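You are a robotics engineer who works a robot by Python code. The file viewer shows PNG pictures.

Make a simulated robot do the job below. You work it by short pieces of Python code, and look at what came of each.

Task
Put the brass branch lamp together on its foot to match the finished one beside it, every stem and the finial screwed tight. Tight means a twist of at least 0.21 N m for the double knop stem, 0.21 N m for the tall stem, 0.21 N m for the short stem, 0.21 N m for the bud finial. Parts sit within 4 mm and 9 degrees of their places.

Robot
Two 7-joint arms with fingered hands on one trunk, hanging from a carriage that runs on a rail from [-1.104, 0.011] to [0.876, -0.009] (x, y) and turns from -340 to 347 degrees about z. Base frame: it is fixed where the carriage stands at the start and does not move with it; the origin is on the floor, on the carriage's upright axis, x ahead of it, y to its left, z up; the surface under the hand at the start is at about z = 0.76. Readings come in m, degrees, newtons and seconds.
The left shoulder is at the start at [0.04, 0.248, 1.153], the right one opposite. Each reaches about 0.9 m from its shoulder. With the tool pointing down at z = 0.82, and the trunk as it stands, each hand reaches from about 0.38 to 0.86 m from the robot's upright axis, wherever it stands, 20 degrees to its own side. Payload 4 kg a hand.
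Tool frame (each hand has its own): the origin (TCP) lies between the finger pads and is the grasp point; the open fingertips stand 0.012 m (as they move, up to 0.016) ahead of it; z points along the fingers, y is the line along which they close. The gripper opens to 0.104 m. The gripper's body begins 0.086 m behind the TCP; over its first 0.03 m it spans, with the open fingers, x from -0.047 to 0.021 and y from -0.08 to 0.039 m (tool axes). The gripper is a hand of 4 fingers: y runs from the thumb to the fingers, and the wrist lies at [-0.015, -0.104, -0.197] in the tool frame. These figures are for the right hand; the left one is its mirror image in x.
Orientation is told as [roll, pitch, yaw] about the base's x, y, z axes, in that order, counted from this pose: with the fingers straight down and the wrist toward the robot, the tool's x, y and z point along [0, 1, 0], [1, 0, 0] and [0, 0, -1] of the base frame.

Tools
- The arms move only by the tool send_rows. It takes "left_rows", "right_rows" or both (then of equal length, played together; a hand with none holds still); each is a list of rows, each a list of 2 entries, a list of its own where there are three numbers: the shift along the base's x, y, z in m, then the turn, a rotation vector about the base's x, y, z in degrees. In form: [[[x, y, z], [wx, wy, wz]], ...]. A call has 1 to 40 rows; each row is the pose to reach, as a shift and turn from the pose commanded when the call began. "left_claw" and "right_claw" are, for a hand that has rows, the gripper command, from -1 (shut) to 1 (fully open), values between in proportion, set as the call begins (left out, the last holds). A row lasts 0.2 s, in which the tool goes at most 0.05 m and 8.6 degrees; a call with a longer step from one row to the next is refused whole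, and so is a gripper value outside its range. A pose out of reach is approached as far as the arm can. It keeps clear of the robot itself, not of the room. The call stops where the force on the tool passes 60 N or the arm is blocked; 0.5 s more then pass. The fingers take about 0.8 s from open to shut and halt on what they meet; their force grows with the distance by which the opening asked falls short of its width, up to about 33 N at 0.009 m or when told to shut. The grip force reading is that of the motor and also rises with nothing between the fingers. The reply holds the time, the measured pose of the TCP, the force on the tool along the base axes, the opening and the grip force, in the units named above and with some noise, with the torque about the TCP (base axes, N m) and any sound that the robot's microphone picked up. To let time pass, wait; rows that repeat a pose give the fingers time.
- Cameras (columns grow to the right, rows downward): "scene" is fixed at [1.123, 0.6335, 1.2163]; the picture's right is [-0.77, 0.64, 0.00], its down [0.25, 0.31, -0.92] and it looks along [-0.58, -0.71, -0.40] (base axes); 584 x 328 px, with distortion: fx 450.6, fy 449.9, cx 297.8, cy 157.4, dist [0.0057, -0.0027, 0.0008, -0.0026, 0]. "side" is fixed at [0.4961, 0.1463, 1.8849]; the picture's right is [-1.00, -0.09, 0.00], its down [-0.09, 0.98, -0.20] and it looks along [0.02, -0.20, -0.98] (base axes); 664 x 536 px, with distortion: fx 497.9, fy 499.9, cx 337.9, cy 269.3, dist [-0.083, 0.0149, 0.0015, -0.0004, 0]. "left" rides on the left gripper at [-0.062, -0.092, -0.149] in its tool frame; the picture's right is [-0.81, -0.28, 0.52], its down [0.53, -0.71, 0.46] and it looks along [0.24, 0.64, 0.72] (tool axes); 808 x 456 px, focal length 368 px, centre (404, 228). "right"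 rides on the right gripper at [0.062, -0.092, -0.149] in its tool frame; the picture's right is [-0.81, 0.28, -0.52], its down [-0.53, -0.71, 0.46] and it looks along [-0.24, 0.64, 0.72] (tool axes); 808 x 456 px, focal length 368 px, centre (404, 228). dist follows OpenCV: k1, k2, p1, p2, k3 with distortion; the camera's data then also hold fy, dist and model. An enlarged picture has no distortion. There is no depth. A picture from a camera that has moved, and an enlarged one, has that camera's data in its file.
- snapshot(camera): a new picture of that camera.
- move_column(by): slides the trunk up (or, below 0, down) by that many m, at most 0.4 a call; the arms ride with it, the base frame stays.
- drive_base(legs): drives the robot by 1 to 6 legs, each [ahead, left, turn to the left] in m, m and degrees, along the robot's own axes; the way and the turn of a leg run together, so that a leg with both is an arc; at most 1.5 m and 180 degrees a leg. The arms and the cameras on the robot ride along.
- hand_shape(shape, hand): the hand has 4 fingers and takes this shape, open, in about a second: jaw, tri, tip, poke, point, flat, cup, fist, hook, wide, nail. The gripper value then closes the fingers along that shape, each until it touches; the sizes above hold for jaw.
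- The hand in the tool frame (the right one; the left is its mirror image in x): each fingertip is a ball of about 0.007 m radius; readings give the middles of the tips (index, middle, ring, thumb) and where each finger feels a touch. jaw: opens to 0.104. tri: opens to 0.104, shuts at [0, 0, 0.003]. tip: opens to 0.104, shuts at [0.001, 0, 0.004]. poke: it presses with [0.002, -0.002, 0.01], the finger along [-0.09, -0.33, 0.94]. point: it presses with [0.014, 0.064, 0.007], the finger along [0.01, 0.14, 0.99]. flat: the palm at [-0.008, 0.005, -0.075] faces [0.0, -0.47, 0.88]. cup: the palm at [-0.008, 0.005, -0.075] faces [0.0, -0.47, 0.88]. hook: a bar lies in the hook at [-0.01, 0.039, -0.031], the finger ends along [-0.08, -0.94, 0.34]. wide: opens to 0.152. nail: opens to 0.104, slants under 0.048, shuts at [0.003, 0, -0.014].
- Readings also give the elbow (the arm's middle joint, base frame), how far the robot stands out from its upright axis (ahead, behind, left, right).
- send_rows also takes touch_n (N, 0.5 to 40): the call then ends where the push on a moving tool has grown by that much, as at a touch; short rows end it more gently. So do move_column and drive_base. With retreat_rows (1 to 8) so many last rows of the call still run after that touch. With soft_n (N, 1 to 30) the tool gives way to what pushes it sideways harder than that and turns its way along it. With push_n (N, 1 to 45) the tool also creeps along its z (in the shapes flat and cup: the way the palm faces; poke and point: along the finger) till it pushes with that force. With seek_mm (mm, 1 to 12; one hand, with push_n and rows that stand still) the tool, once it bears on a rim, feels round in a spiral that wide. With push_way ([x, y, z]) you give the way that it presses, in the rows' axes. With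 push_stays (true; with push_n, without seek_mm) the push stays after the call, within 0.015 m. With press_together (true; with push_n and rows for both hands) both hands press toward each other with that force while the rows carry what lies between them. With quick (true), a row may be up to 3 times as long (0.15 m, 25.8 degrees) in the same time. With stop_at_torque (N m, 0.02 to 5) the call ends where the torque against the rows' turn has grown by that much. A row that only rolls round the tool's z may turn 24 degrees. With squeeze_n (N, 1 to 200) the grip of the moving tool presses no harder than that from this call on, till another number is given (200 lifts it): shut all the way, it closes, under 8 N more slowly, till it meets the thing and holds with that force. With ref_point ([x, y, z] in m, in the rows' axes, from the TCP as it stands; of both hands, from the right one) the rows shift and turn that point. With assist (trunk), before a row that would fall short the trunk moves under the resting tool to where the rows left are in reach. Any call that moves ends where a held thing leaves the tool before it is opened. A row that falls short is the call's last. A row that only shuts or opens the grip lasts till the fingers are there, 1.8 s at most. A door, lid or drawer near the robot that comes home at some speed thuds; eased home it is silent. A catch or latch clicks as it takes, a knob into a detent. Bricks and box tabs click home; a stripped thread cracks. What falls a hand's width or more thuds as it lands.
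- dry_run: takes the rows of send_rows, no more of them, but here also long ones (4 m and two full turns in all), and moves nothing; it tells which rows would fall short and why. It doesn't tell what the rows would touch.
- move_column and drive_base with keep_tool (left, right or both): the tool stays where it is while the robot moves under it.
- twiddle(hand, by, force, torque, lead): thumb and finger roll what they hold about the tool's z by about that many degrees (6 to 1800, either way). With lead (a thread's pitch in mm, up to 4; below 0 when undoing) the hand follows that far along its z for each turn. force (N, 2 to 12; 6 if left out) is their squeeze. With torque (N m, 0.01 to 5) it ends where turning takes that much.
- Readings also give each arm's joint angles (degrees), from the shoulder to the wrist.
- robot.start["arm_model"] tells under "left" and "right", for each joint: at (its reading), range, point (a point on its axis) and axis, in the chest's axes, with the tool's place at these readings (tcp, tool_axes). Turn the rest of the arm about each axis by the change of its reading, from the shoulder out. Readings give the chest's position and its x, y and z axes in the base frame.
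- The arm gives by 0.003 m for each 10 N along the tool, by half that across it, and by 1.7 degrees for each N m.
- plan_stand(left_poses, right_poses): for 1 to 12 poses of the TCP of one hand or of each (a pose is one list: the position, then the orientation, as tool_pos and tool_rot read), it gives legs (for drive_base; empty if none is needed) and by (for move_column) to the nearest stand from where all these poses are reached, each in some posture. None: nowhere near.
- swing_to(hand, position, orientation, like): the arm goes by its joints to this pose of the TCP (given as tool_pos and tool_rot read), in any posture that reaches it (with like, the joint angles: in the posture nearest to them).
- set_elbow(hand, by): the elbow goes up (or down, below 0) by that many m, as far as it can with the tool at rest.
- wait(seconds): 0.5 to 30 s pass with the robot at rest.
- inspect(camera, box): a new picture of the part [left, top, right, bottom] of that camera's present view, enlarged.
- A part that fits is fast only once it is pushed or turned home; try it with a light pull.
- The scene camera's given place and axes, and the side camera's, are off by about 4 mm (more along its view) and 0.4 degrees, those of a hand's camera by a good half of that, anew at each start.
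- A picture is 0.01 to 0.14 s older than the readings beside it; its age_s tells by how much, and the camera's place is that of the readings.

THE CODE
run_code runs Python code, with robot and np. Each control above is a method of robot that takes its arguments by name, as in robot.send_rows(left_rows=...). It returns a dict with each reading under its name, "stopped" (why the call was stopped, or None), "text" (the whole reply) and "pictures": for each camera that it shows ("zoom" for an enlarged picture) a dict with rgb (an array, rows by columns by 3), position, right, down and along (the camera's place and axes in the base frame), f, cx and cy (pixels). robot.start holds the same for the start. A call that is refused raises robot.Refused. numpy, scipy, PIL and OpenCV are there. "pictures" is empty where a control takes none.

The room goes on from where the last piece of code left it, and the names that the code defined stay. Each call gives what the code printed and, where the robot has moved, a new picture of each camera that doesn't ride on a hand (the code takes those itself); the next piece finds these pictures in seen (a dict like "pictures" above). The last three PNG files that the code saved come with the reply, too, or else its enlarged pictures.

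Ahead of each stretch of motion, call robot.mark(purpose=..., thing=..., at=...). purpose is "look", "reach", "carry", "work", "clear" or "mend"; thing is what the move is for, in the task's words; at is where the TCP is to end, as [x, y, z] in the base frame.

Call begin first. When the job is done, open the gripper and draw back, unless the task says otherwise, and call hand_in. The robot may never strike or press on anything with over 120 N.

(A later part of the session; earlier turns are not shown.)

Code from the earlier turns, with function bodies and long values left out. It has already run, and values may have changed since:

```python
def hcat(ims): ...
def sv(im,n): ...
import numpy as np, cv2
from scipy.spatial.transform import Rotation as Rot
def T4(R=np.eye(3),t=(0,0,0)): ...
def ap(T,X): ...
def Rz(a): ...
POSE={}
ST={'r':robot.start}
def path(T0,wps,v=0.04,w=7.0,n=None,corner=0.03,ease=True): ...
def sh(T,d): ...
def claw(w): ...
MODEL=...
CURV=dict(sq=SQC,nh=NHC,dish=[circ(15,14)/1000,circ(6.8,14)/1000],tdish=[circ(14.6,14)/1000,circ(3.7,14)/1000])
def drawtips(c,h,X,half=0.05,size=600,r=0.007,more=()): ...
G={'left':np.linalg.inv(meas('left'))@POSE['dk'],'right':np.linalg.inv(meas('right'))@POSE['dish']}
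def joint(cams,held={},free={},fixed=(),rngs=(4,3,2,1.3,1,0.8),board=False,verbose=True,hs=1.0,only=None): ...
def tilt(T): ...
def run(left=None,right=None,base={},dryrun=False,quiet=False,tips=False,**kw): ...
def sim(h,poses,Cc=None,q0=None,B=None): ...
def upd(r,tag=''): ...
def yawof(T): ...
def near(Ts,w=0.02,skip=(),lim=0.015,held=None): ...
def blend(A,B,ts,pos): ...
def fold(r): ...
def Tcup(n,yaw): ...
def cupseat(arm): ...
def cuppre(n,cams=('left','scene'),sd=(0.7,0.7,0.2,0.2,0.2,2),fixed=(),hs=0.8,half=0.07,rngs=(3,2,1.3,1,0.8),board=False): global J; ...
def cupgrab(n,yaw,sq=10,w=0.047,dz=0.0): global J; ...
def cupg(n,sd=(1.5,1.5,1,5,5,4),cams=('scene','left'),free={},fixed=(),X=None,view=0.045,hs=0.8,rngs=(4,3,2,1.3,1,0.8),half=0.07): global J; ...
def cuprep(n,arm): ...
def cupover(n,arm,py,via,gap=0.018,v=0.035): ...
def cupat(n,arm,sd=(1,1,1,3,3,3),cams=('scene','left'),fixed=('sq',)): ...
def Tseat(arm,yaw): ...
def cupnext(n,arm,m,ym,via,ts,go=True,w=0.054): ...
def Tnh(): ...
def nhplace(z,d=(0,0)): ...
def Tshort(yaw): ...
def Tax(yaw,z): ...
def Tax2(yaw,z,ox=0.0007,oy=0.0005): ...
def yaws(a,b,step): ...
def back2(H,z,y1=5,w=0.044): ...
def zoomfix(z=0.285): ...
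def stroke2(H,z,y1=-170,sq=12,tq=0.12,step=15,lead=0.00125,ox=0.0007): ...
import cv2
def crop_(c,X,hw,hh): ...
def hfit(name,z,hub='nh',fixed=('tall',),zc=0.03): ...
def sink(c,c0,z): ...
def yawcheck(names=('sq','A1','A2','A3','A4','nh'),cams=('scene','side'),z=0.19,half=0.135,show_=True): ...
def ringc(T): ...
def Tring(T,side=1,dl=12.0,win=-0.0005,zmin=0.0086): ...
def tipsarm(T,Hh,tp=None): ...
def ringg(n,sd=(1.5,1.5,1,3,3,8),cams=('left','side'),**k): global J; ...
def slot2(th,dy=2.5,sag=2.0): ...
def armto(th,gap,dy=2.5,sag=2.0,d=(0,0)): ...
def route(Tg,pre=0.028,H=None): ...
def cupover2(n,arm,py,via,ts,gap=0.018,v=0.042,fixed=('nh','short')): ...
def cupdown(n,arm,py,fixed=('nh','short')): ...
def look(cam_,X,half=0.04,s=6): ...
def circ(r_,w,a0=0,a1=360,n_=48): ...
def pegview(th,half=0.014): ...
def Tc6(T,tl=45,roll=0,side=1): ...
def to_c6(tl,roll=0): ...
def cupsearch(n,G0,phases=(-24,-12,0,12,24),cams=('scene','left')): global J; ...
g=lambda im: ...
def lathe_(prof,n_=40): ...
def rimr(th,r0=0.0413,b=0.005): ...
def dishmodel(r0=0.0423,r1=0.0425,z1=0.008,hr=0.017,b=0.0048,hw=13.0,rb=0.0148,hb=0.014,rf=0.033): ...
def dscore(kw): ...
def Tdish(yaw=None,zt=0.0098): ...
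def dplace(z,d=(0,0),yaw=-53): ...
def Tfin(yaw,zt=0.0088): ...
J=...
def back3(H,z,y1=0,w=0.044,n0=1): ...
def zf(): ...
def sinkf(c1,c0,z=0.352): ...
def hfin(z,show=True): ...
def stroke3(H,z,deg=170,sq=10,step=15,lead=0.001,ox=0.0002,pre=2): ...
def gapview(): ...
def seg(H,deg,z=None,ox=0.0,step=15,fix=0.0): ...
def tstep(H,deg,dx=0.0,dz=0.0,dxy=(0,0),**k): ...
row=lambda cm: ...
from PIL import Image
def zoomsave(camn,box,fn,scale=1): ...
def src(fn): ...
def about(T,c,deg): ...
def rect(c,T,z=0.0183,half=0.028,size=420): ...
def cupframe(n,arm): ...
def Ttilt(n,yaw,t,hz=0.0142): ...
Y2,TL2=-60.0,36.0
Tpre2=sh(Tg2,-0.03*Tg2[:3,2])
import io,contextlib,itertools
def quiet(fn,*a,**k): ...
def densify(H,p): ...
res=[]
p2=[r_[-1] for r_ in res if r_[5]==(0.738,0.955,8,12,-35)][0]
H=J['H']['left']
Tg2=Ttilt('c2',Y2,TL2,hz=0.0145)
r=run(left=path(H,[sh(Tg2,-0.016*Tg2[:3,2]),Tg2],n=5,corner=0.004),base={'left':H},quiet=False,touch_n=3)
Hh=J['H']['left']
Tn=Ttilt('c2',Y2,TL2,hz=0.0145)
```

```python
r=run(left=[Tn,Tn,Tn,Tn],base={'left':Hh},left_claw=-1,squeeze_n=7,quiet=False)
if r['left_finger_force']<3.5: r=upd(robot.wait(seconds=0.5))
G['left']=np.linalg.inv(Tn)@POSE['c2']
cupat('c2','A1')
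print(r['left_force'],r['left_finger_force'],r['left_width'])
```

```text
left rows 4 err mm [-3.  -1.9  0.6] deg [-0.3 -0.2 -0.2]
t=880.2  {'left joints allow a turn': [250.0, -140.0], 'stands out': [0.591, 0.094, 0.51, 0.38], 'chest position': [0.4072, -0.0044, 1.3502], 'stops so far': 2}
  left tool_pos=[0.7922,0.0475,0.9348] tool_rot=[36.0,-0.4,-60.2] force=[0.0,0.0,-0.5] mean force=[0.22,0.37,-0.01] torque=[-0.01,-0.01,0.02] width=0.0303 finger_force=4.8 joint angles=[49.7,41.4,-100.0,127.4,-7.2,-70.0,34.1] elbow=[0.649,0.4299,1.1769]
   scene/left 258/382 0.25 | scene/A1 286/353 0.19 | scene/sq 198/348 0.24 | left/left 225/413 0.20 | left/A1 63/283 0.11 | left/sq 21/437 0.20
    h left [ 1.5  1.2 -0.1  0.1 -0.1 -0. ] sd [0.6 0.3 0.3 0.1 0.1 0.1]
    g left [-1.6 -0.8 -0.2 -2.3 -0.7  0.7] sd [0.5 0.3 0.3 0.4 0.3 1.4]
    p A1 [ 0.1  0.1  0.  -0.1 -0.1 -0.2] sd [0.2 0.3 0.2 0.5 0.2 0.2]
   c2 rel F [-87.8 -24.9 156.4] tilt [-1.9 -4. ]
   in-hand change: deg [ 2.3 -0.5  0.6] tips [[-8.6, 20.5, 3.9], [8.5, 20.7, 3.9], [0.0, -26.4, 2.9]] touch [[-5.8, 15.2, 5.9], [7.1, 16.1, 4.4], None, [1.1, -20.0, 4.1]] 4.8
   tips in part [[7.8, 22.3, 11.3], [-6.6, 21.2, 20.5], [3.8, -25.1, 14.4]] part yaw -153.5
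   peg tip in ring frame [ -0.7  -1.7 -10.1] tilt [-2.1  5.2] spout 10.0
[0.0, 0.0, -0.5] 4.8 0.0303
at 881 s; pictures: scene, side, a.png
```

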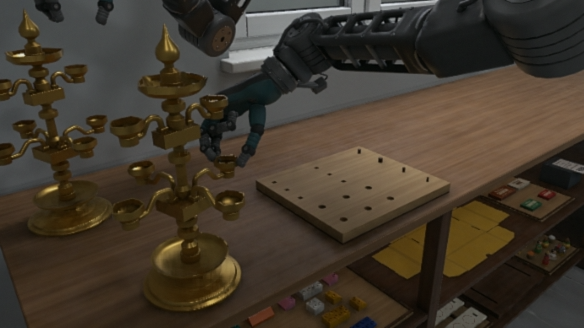

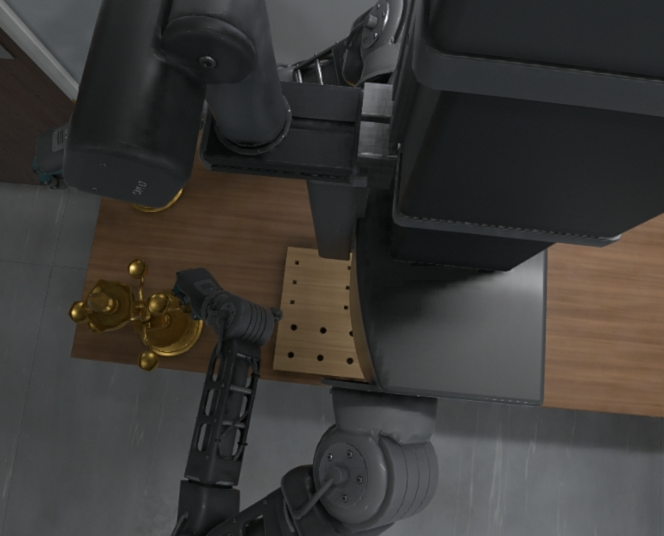

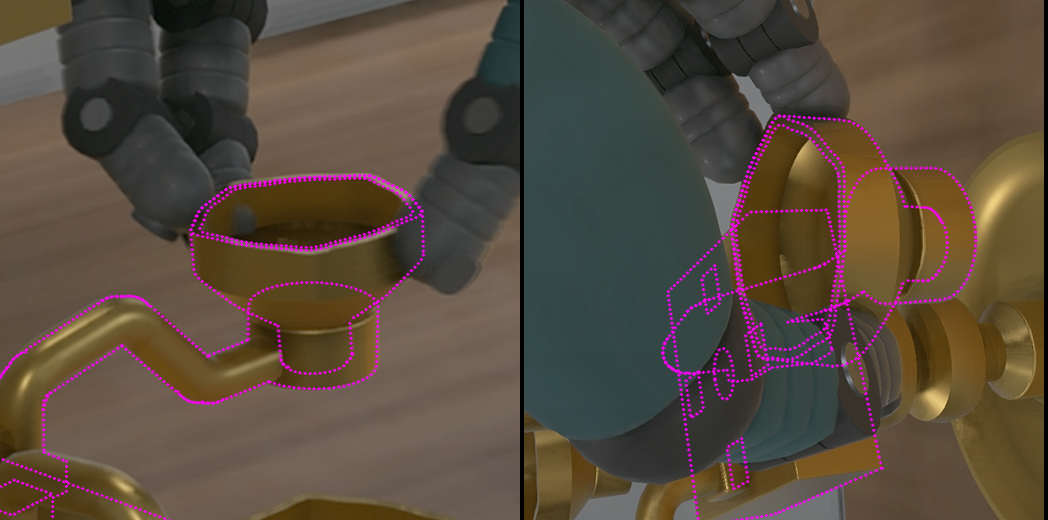

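```python
H=J['H']['left']; Wc=J['W']['left']; cc=ap(Wc,[0,0,-0.002]); axc=Wc[:3,2]
def about2(T,c,ax,deg):
    R=Rot.from_rotvec(np.radians(deg)*ax).as_matrix(); return T4(R,c-R@c)@T
p=[about2(H,cc,axc,-a) for a in (2.5,7.5,10)]
near(p,w=0.034,skip=('c2',),lim=0.03)
robot.mark(purpose='mend',thing='second cup whose spout is out of line with its arm',at=p[-1][:3,3].round(3).tolist())
r=run(left=p,base={'left':H},touch_n=4)
cupat('c2','A1')
```

```text
near {'A1': (np.float64(9.7), 'index', 2), 'A6': (np.float64(24.9), 'ring', 2), 'c6': (np.float64(19.9), 'palm', 0)}
   left rows 3 err mm [1.  0.1 0.2] deg [0.2 0.1 0.1]
t=882.5  {'left joints allow a turn': [240.0, -160.0], 'stands out': [0.591, 0.094, 0.53, 0.38], 'chest position': [0.4071, -0.0045, 1.3504], 'stops so far': 2}
  left tool_pos=[0.7943,0.0494,0.9349] tool_rot=[35.6,0.4,-70.1] force=[-2.1,-0.6,0.4] torque=[0.01,0.0,0.07] width=0.0303 finger_force=5.9 joint angles=[53.9,45.6,-102.9,128.4,-4.2,-59.3,28.4] elbow=[0.6468,0.4532,1.2]
   scene/left 249/385 0.33 | scene/A1 288/353 0.21 | scene/sq 201/348 0.24 | left/left 149/401 0.27 | left/A1 68/325 0.08 | left/sq 81/452 0.40
    h left [ 0.4  0.7  0.1 -0.  -0.1 -0. ] sd [0.6 0.3 0.3 0.1 0.1 0.1]
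    g left [ 0.6 -0.4  0.5 -1.5 -3.4  0.7] sd [0.5 0.3 0.3 0.3 0.3 1.6]
    p A1 [-0.   0.3  0.  -0.1 -0.3 -0.7] sd [0.1 0.3 0.2 0.5 0.2 0.2]
   c2 rel F [-87.3 -23.7 157.2] tilt [ 1.8 -4.6]
   in-hand change: deg [ 1.9 -3.3  0.2] tips [[-8.6, 20.5, 3.9], [8.7, 22.4, 3.8], [-0.3, -24.9, 3.3]] touch [[-6.8, 16.7, 6.1], [6.0, 17.6, 6.2], None, [0.1, -19.4, 3.2]] 5.9
   tips in part [[7.9, 22.4, 10.9], [-6.1, 22.9, 21.2], [3.4, -23.5, 12.6]] part yaw -162.5
   peg tip in ring frame [-1.  -2.2 -9.1] tilt [-5.7  6.9] spout 1.7
at 884 s; pictures: scene, side, a.png
```

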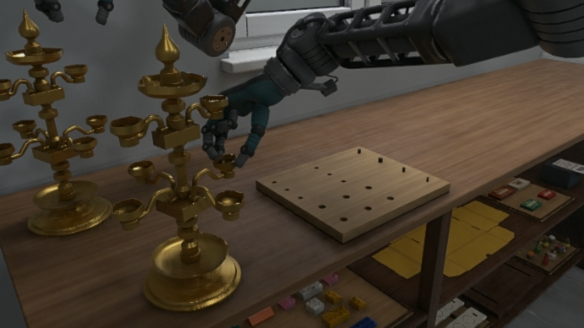

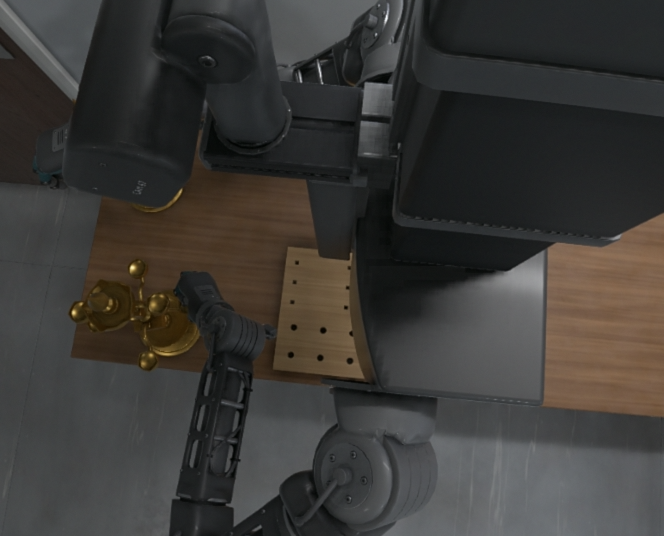

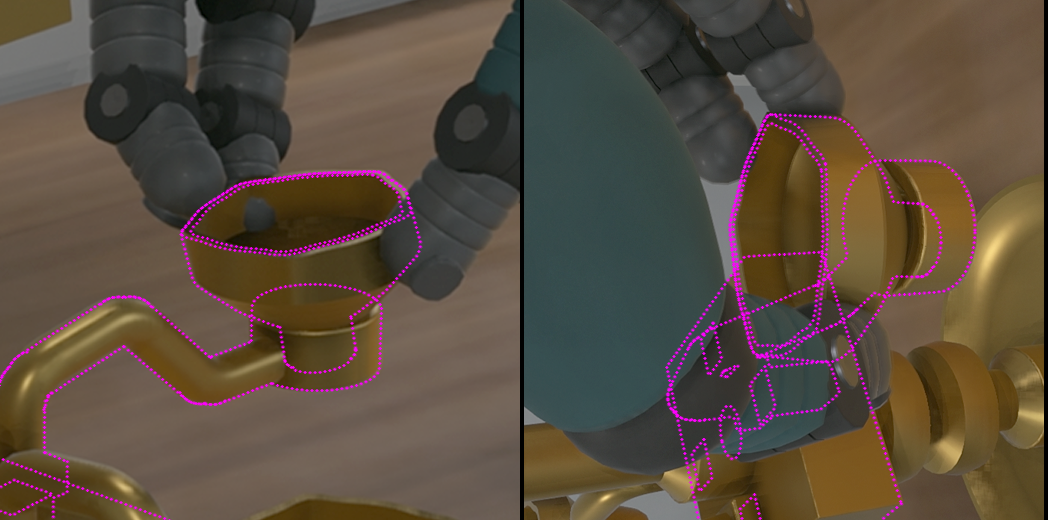

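```python
H=J['H']['left']; P2=POSE['c2']@T4(Rz(-8),[0,0,0]); POSE['c2']=P2
Tb=sh(H,-0.035*H[:3,2])
p=path(H,[Tb],n=4)
near([H]+p,w=0.054,lim=0.03)
robot.mark(purpose='clear',thing='cup in its ring',at=Tb[:3,3].round(3).tolist())
r=run(left=[H],base={'left':H},left_claw=claw(0.054),quiet=True); print(r['left_width'],r['left_finger_force'])
r=run(left=p,base={'left':H})
cuppre('c2',sd=(0.7,0.7,0.6,3,3,5),fixed=('A1',),hs=1.5,rngs=(5,4,3,2,1.3,1,0.8))
E=np.linalg.inv(cupseat('A1'))@POSE['c2']
print('spout vs arm %.1f'%((yawof(POSE['c2'])-yawof(POSE['A1'])+36)%72-36), np.round(E[:3,3]*1000,1),'tilt rel',tilt(E),'abs',tilt(POSE['c2']))
```

```text
near {'A1': (np.float64(17.8), 'index', 0), 'A6': (np.float64(22.9), 'ring', 2), 'c2': (np.float64(6.1), 'thumb', 0), 'c6': (np.float64(18.5), 'palm', 0)}
0.054 0.0
   left rows 4 err mm [-2.7 -1.4 -3.3] deg [0.  0.1 0.1]
t=886.3  {'left joints allow a turn': [250.0, -150.0], 'stands out': [0.591, 0.094, 0.528, 0.38], 'chest position': [0.4072, -0.0044, 1.3504], 'stops so far': 2}
  left tool_pos=[0.7729,0.0416,0.9601] tool_rot=[35.6,0.4,-70.0] force=[-0.5,-0.1,-0.1] torque=[0.0,-0.01,0.0] width=0.0541 finger_force=0.1 joint angles=[54.1,45.1,-102.1,133.5,-3.0,-64.8,27.5] elbow=[0.6517,0.4492,1.1969]
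   left/c2 253/432 0.17 | left/A1 98/311 0.20 | scene/c2 334/382 0.24 | scene/A1 293/354 0.28
    h left [ 1.6  0.5 -0.1  0.  -0.1  0. ] sd [0.6 0.2 0.5 0.1 0.1 0.1]
    p c2 [-0.3  0.4 -0.  -0.2 -0.3  2.3] sd [0.2 0.2 0.1 0.3 0.3 1. ]
   c2 [0.7993 0.0527 0.9122] phase 56.2 hand-off [-22.8 -10.2  43.5]
spout vs arm 3.5 [-1.  -0.7 -0.6] tilt rel [-1.   3.2] abs [-3.4 -2.5]
at 886 s; pictures: scene, side, a.png
```

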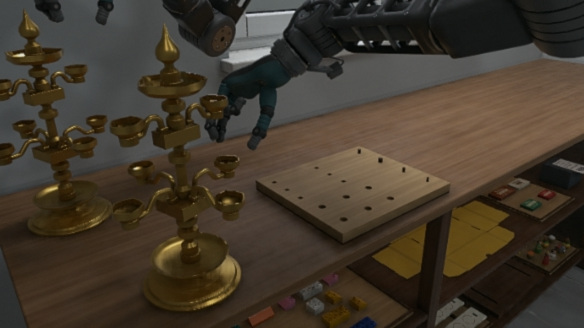

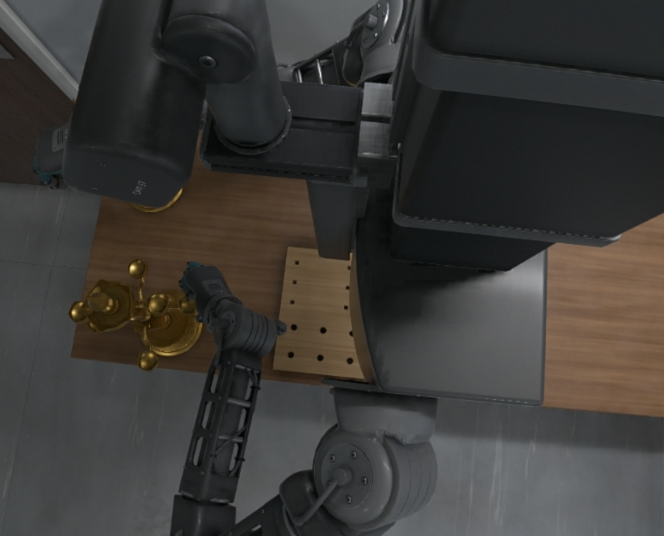

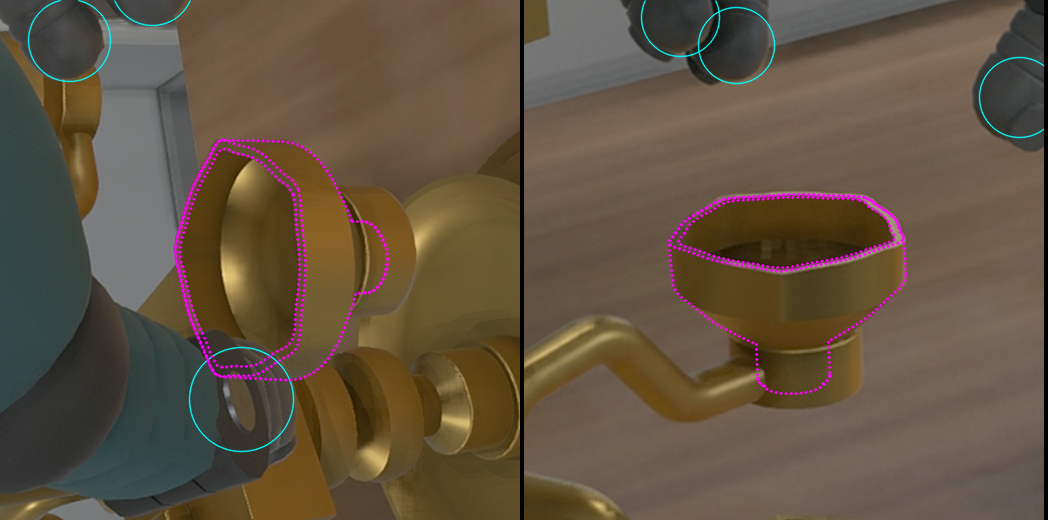

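```python
H=J['H']['left']
def mk(pos,yaw,t): T=Ttilt('c2',yaw,t); T[:3,3]=pos; return T
cands={}
for end,t in (([0.665,0.02,0.95],8),([0.67,0.0,0.96],10),([0.66,0.0,0.94],5),([0.68,0.02,0.96],5)):
    p=path(H,[mk([0.735,0.028,0.962],-70,27),mk(end,-72,t)],v=0.03,w=6.5,corner=0.02)
    print(end,t,len(p)); near(p[:3],w=0.08,lim=0.05); near(p[2:],w=0.104,lim=0.05); near(p[-1:],w=0.104,lim=0.12); Q=sim('left',p); print('  j4max',Q[:,3].max().round(1))
    cands[tuple(end)]=p
```

```text
[0.665, 0.02, 0.95] 8 8
  near {'A6': (np.float64(35.9), 'ring', 0), 'c2': (np.float64(35.0), 'thumb', 0), 'c6': (np.float64(34.7), 'ring', 0)}
  near {}
  near {'A1': (np.float64(115.2), 'ring', 0), 'A6': (np.float64(115.8), 'palm', 0), 'c2': (np.float64(98.2), 'ring', 0), 'c6': (np.float64(104.0), 'palm', 0)}
  sim left [  52.   49. -101.  139.   18.  -55.   31.] e 0.000 sw 72 min j2 45 elb [0.64 0.46 1.2 ] {}
  j4max 139.3
[0.67, 0.0, 0.96] 10 7
  near {'A6': (np.float64(36.7), 'ring', 0), 'c2': (np.float64(35.6), 'thumb', 0), 'c6': (np.float64(35.2), 'ring', 0)}
  near {}
  near {'c2': (np.float64(109.6), 'ring', 0), 'c6': (np.float64(112.3), 'palm', 0)}
  sim left [  52.   44. -100.  139.   18.  -60.   31.] e 0.000 sw 69 min j2 44 elb [0.65 0.44 1.19] {}
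  j4max 138.7
[0.66, 0.0, 0.94] 5 8
  near {'A6': (np.float64(36.6), 'ring', 0), 'c2': (np.float64(35.6), 'thumb', 0), 'c6': (np.float64(35.2), 'ring', 0)}
  near {}
  near {'c2': (np.float64(104.8), 'ring', 0), 'c6': (np.float64(111.9), 'palm', 0)}
  sim left [  51.   45. -101.  136.   21.  -55.   31.] e 0.000 sw 70 min j2 45 elb [0.65 0.45 1.19] {}
  j4max 137.1
[0.68, 0.02, 0.96] 5 8
  near {'A6': (np.float64(36.6), 'ring', 0), 'c2': (np.float64(35.6), 'thumb', 0), 'c6': (np.float64(35.2), 'ring', 0)}
  near {}
  near {'A1': (np.float64(108.7), 'ring', 0), 'A6': (np.float64(99.7), 'palm', 0), 'c2': (np.float64(90.5), 'ring', 0), 'c6': (np.float64(86.4), 'palm', 0)}
  sim left [  56.   49. -100.  138.   27.  -52.   28.] e 0.000 sw 75 min j2 45 elb [0.64 0.47 1.21] {}
  j4max 138.1
at 886 s; pictures: none, as the robot has not moved
```

```python
p=cands[(0.665,0.02,0.95)]
if run(left=p,base={'left':H},dryrun=True):
    robot.mark(purpose='clear',thing='finished lamp',at=[0.665,0.02,0.95])
    r=run(left=p,base={'left':H},left_claw=1,squeeze_n=200)
    print(r['text'][:400])
z=zoomsave('scene',[0,0,330,328],'z1.png',1.6)
z=zoomsave('side',[55,235,225,385],'z2.png',1.3)
```

```text
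8 rows: every row is in reach
   left rows 8 err mm [0.7 0.1 3.5] deg [-0.1  0.1 -0. ]
t=888.4  {'left joints allow a turn': [250.0, -130.0], 'stands out': [0.591, 0.094, 0.542, 0.38], 'chest position': [0.4068, -0.0038, 1.3514], 'stops so far': 2}
  left tool_pos=[0.6637,0.0196,0.9578] tool_rot=[7.9,-0.1,-72.0] force=[-1.0,0.3,0.0] torque=[0.01,0.01,-0.01] width=0.0974 finger_force=0.0 joint angles=[52.0,48.6,-100.3,140.1,19.1,-56.1,30.2] elbow=[0.6351,0.4634,1.2019]
clock: 888.4
left_tool_pos: [0.6637, 0.0196, 0.9578]
left_tool_rot: [7.9, -0.1, -72.0]
left_force: [-1.0, 0.3, 0.0]
left_torque: [0.01, 0.01, -0.01]
left_width: 0.0974
left_finger_force: 0.0
left_shape: tri
left_fingertips: [[-0.0092, 0.0593, 0.003], [0.0094, 0.0589, 0.0041], [0.0249, -0.0064, -0.0554], [0.0002, -0.0589, 0.0017]]
left_joint angles: [52.0, 48.6, -100.3, 140.1, 19.1, -56.1, 30.2]
le
at 889 s; pictures: scene, side, z1.png, z2.png
```

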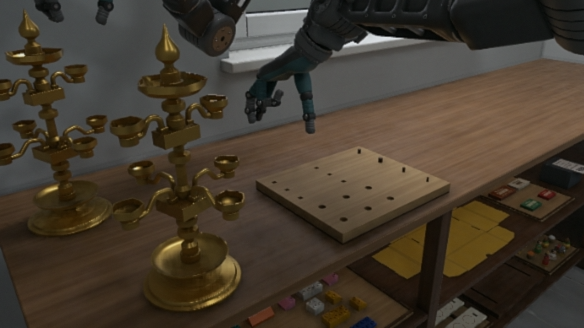

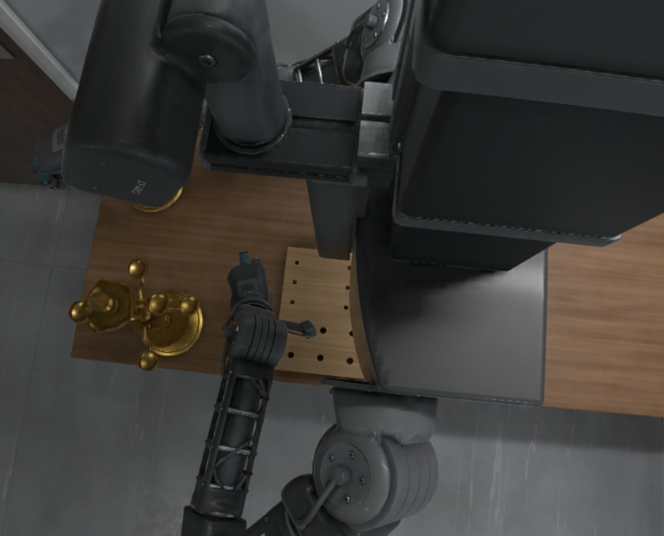

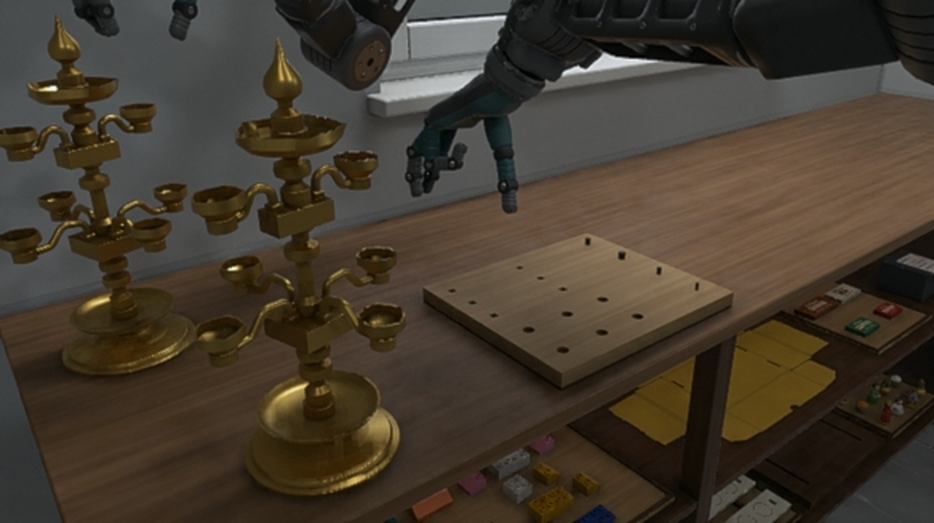

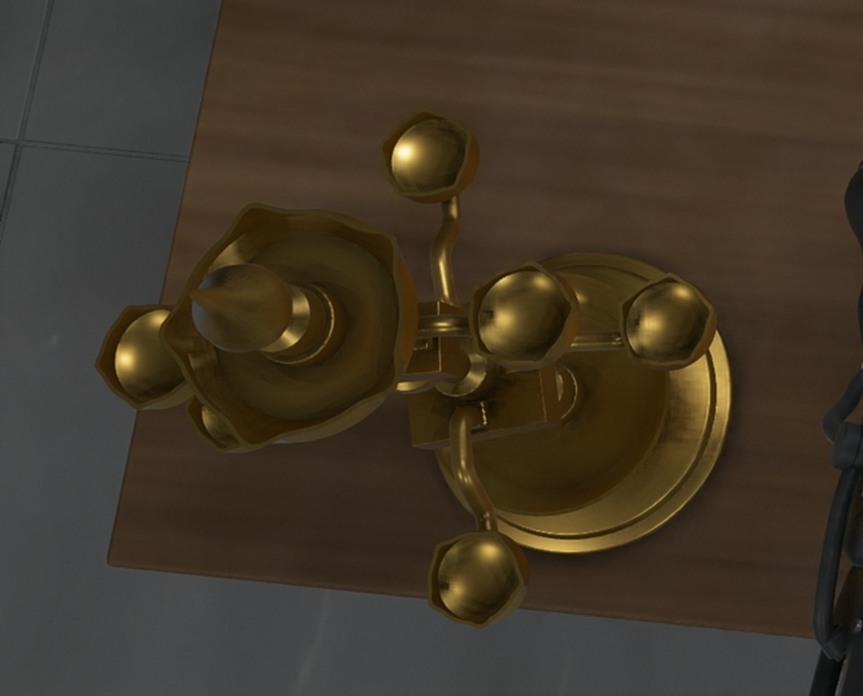

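```python
ims=[];ims2=[]
for n,arm in (('c1','A2'),('c2','A1'),('c4','A3'),('c5','A4'),('c3','A5'),('c6','A6')):
    X=POSE[n][:3,3]+[0,0,0.0]-0.02*POSE[arm][:3,0]
    cs={'scene':look('scene',X,0.06,s=6)}
    Jx=quiet(joint,cs,free={n:(0.7,0.7,0.6,2,2,6),arm:(0.4,0.4,0.6,1,1,1.5)},rngs=(4,3,2,1.3,1,0.8))
    P=Jx['P'][n]; A=Jx['P'][arm]; A0=POSE[arm]; POSE[arm]=A; E=np.linalg.inv(cupseat(arm))@P; POSE[arm]=A0
    print(n,'spout %.1f'%((yawof(P)-yawof(A)+36)%72-36),'seat mm',np.round(E[:3,3]*1000,1),'tilt',tilt(P),'| arm moved mm',np.round((A-A0)[:3,3]*1000,1),'yaw %.1f'%yawof(A))
    ims.append(drawtips(Jx['C']['scene'],None,X,0.05,size=380,more=[(MODEL[n],P,CURV.get(n,())),(MODEL[arm],A,CURV.get(arm,()))]))
    c=look('side',POSE[n][:3,3]+[0,0,0.012],0.04,s=6); im=rect(c,cupframe(n,arm),size=280); cv2.putText(im,n,(5,20),cv2.FONT_HERSHEY_SIMPLEX,0.6,(255,255,255),1); ims2.append(im)
sv(hcat(ims[:3]),'a.png'); sv(hcat(ims[3:]),'b.png'); sv(hcat([ims2[i] for i in (0,1,3,4,5)]),'c.png')
```

```text
c1 spout -2.8 seat mm [-0.7 -0.1 -0.4] tilt [ 0.7 -4.6] | arm moved mm [-0. -0.  0.] yaw -74.6
c2 spout 0.9 seat mm [-1.  -0.2 -0.7] tilt [-3.2 -2.8] | arm moved mm [-0.1  0.   0. ] yaw -163.8
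c4 spout 0.6 seat mm [-0.6  1.1 -0.2] tilt [ 2.5 -0.5] | arm moved mm [ 0.  -0.   0.1] yaw 15.8
c5 spout 1.3 seat mm [-0.3 -0.4 -0.8] tilt [-1.4  1.6] | arm moved mm [-0.  -0.  -0.1] yaw 106.3
c3 spout 7.5 seat mm [-0.7  1.  -0.1] tilt [ 2.6 -0.8] | arm moved mm [ 0.  -0.  -0.1] yaw 10.9
c6 spout 3.8 seat mm [-0.8  0.6 -0.5] tilt [-4.  -1.5] | arm moved mm [ 0. -0. -0.] yaw -169.0
at 895 s; pictures: a.png, b.png, c.png
```

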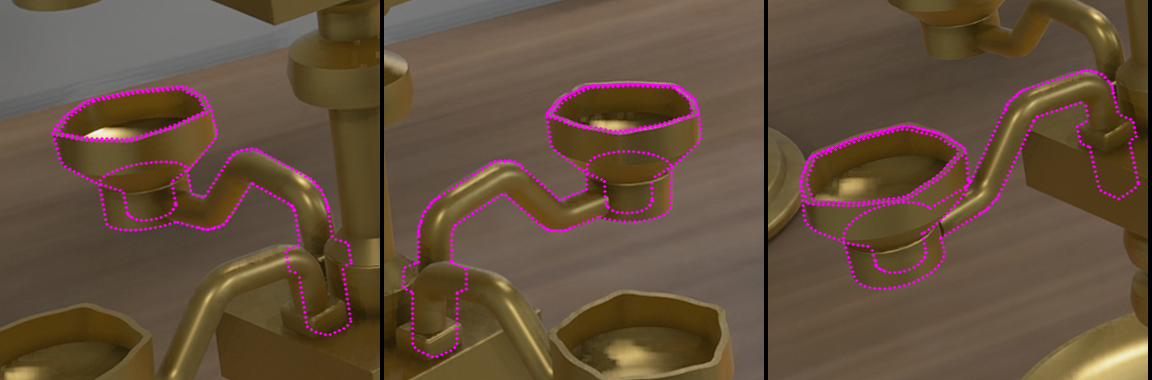

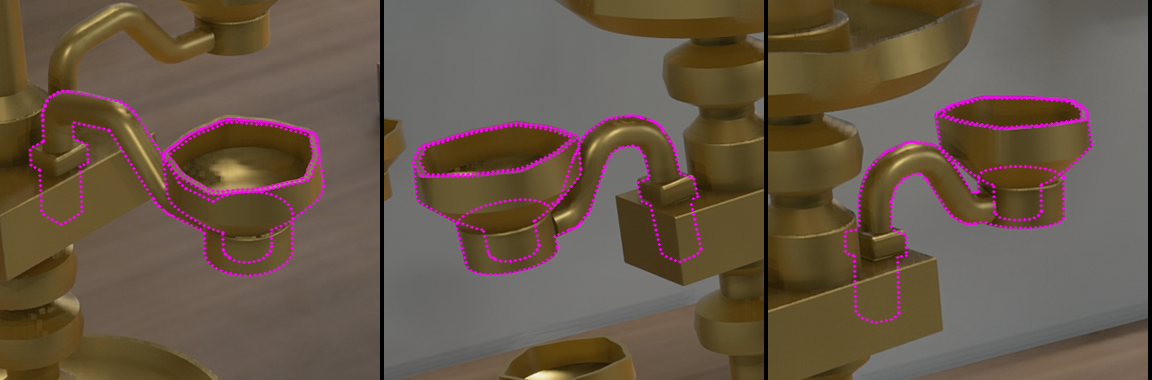

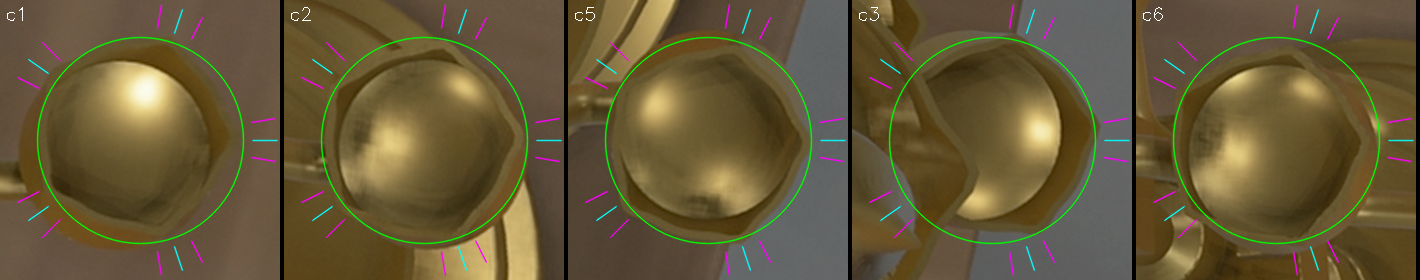

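Request:
hand_in()

```text
Handed in.
```

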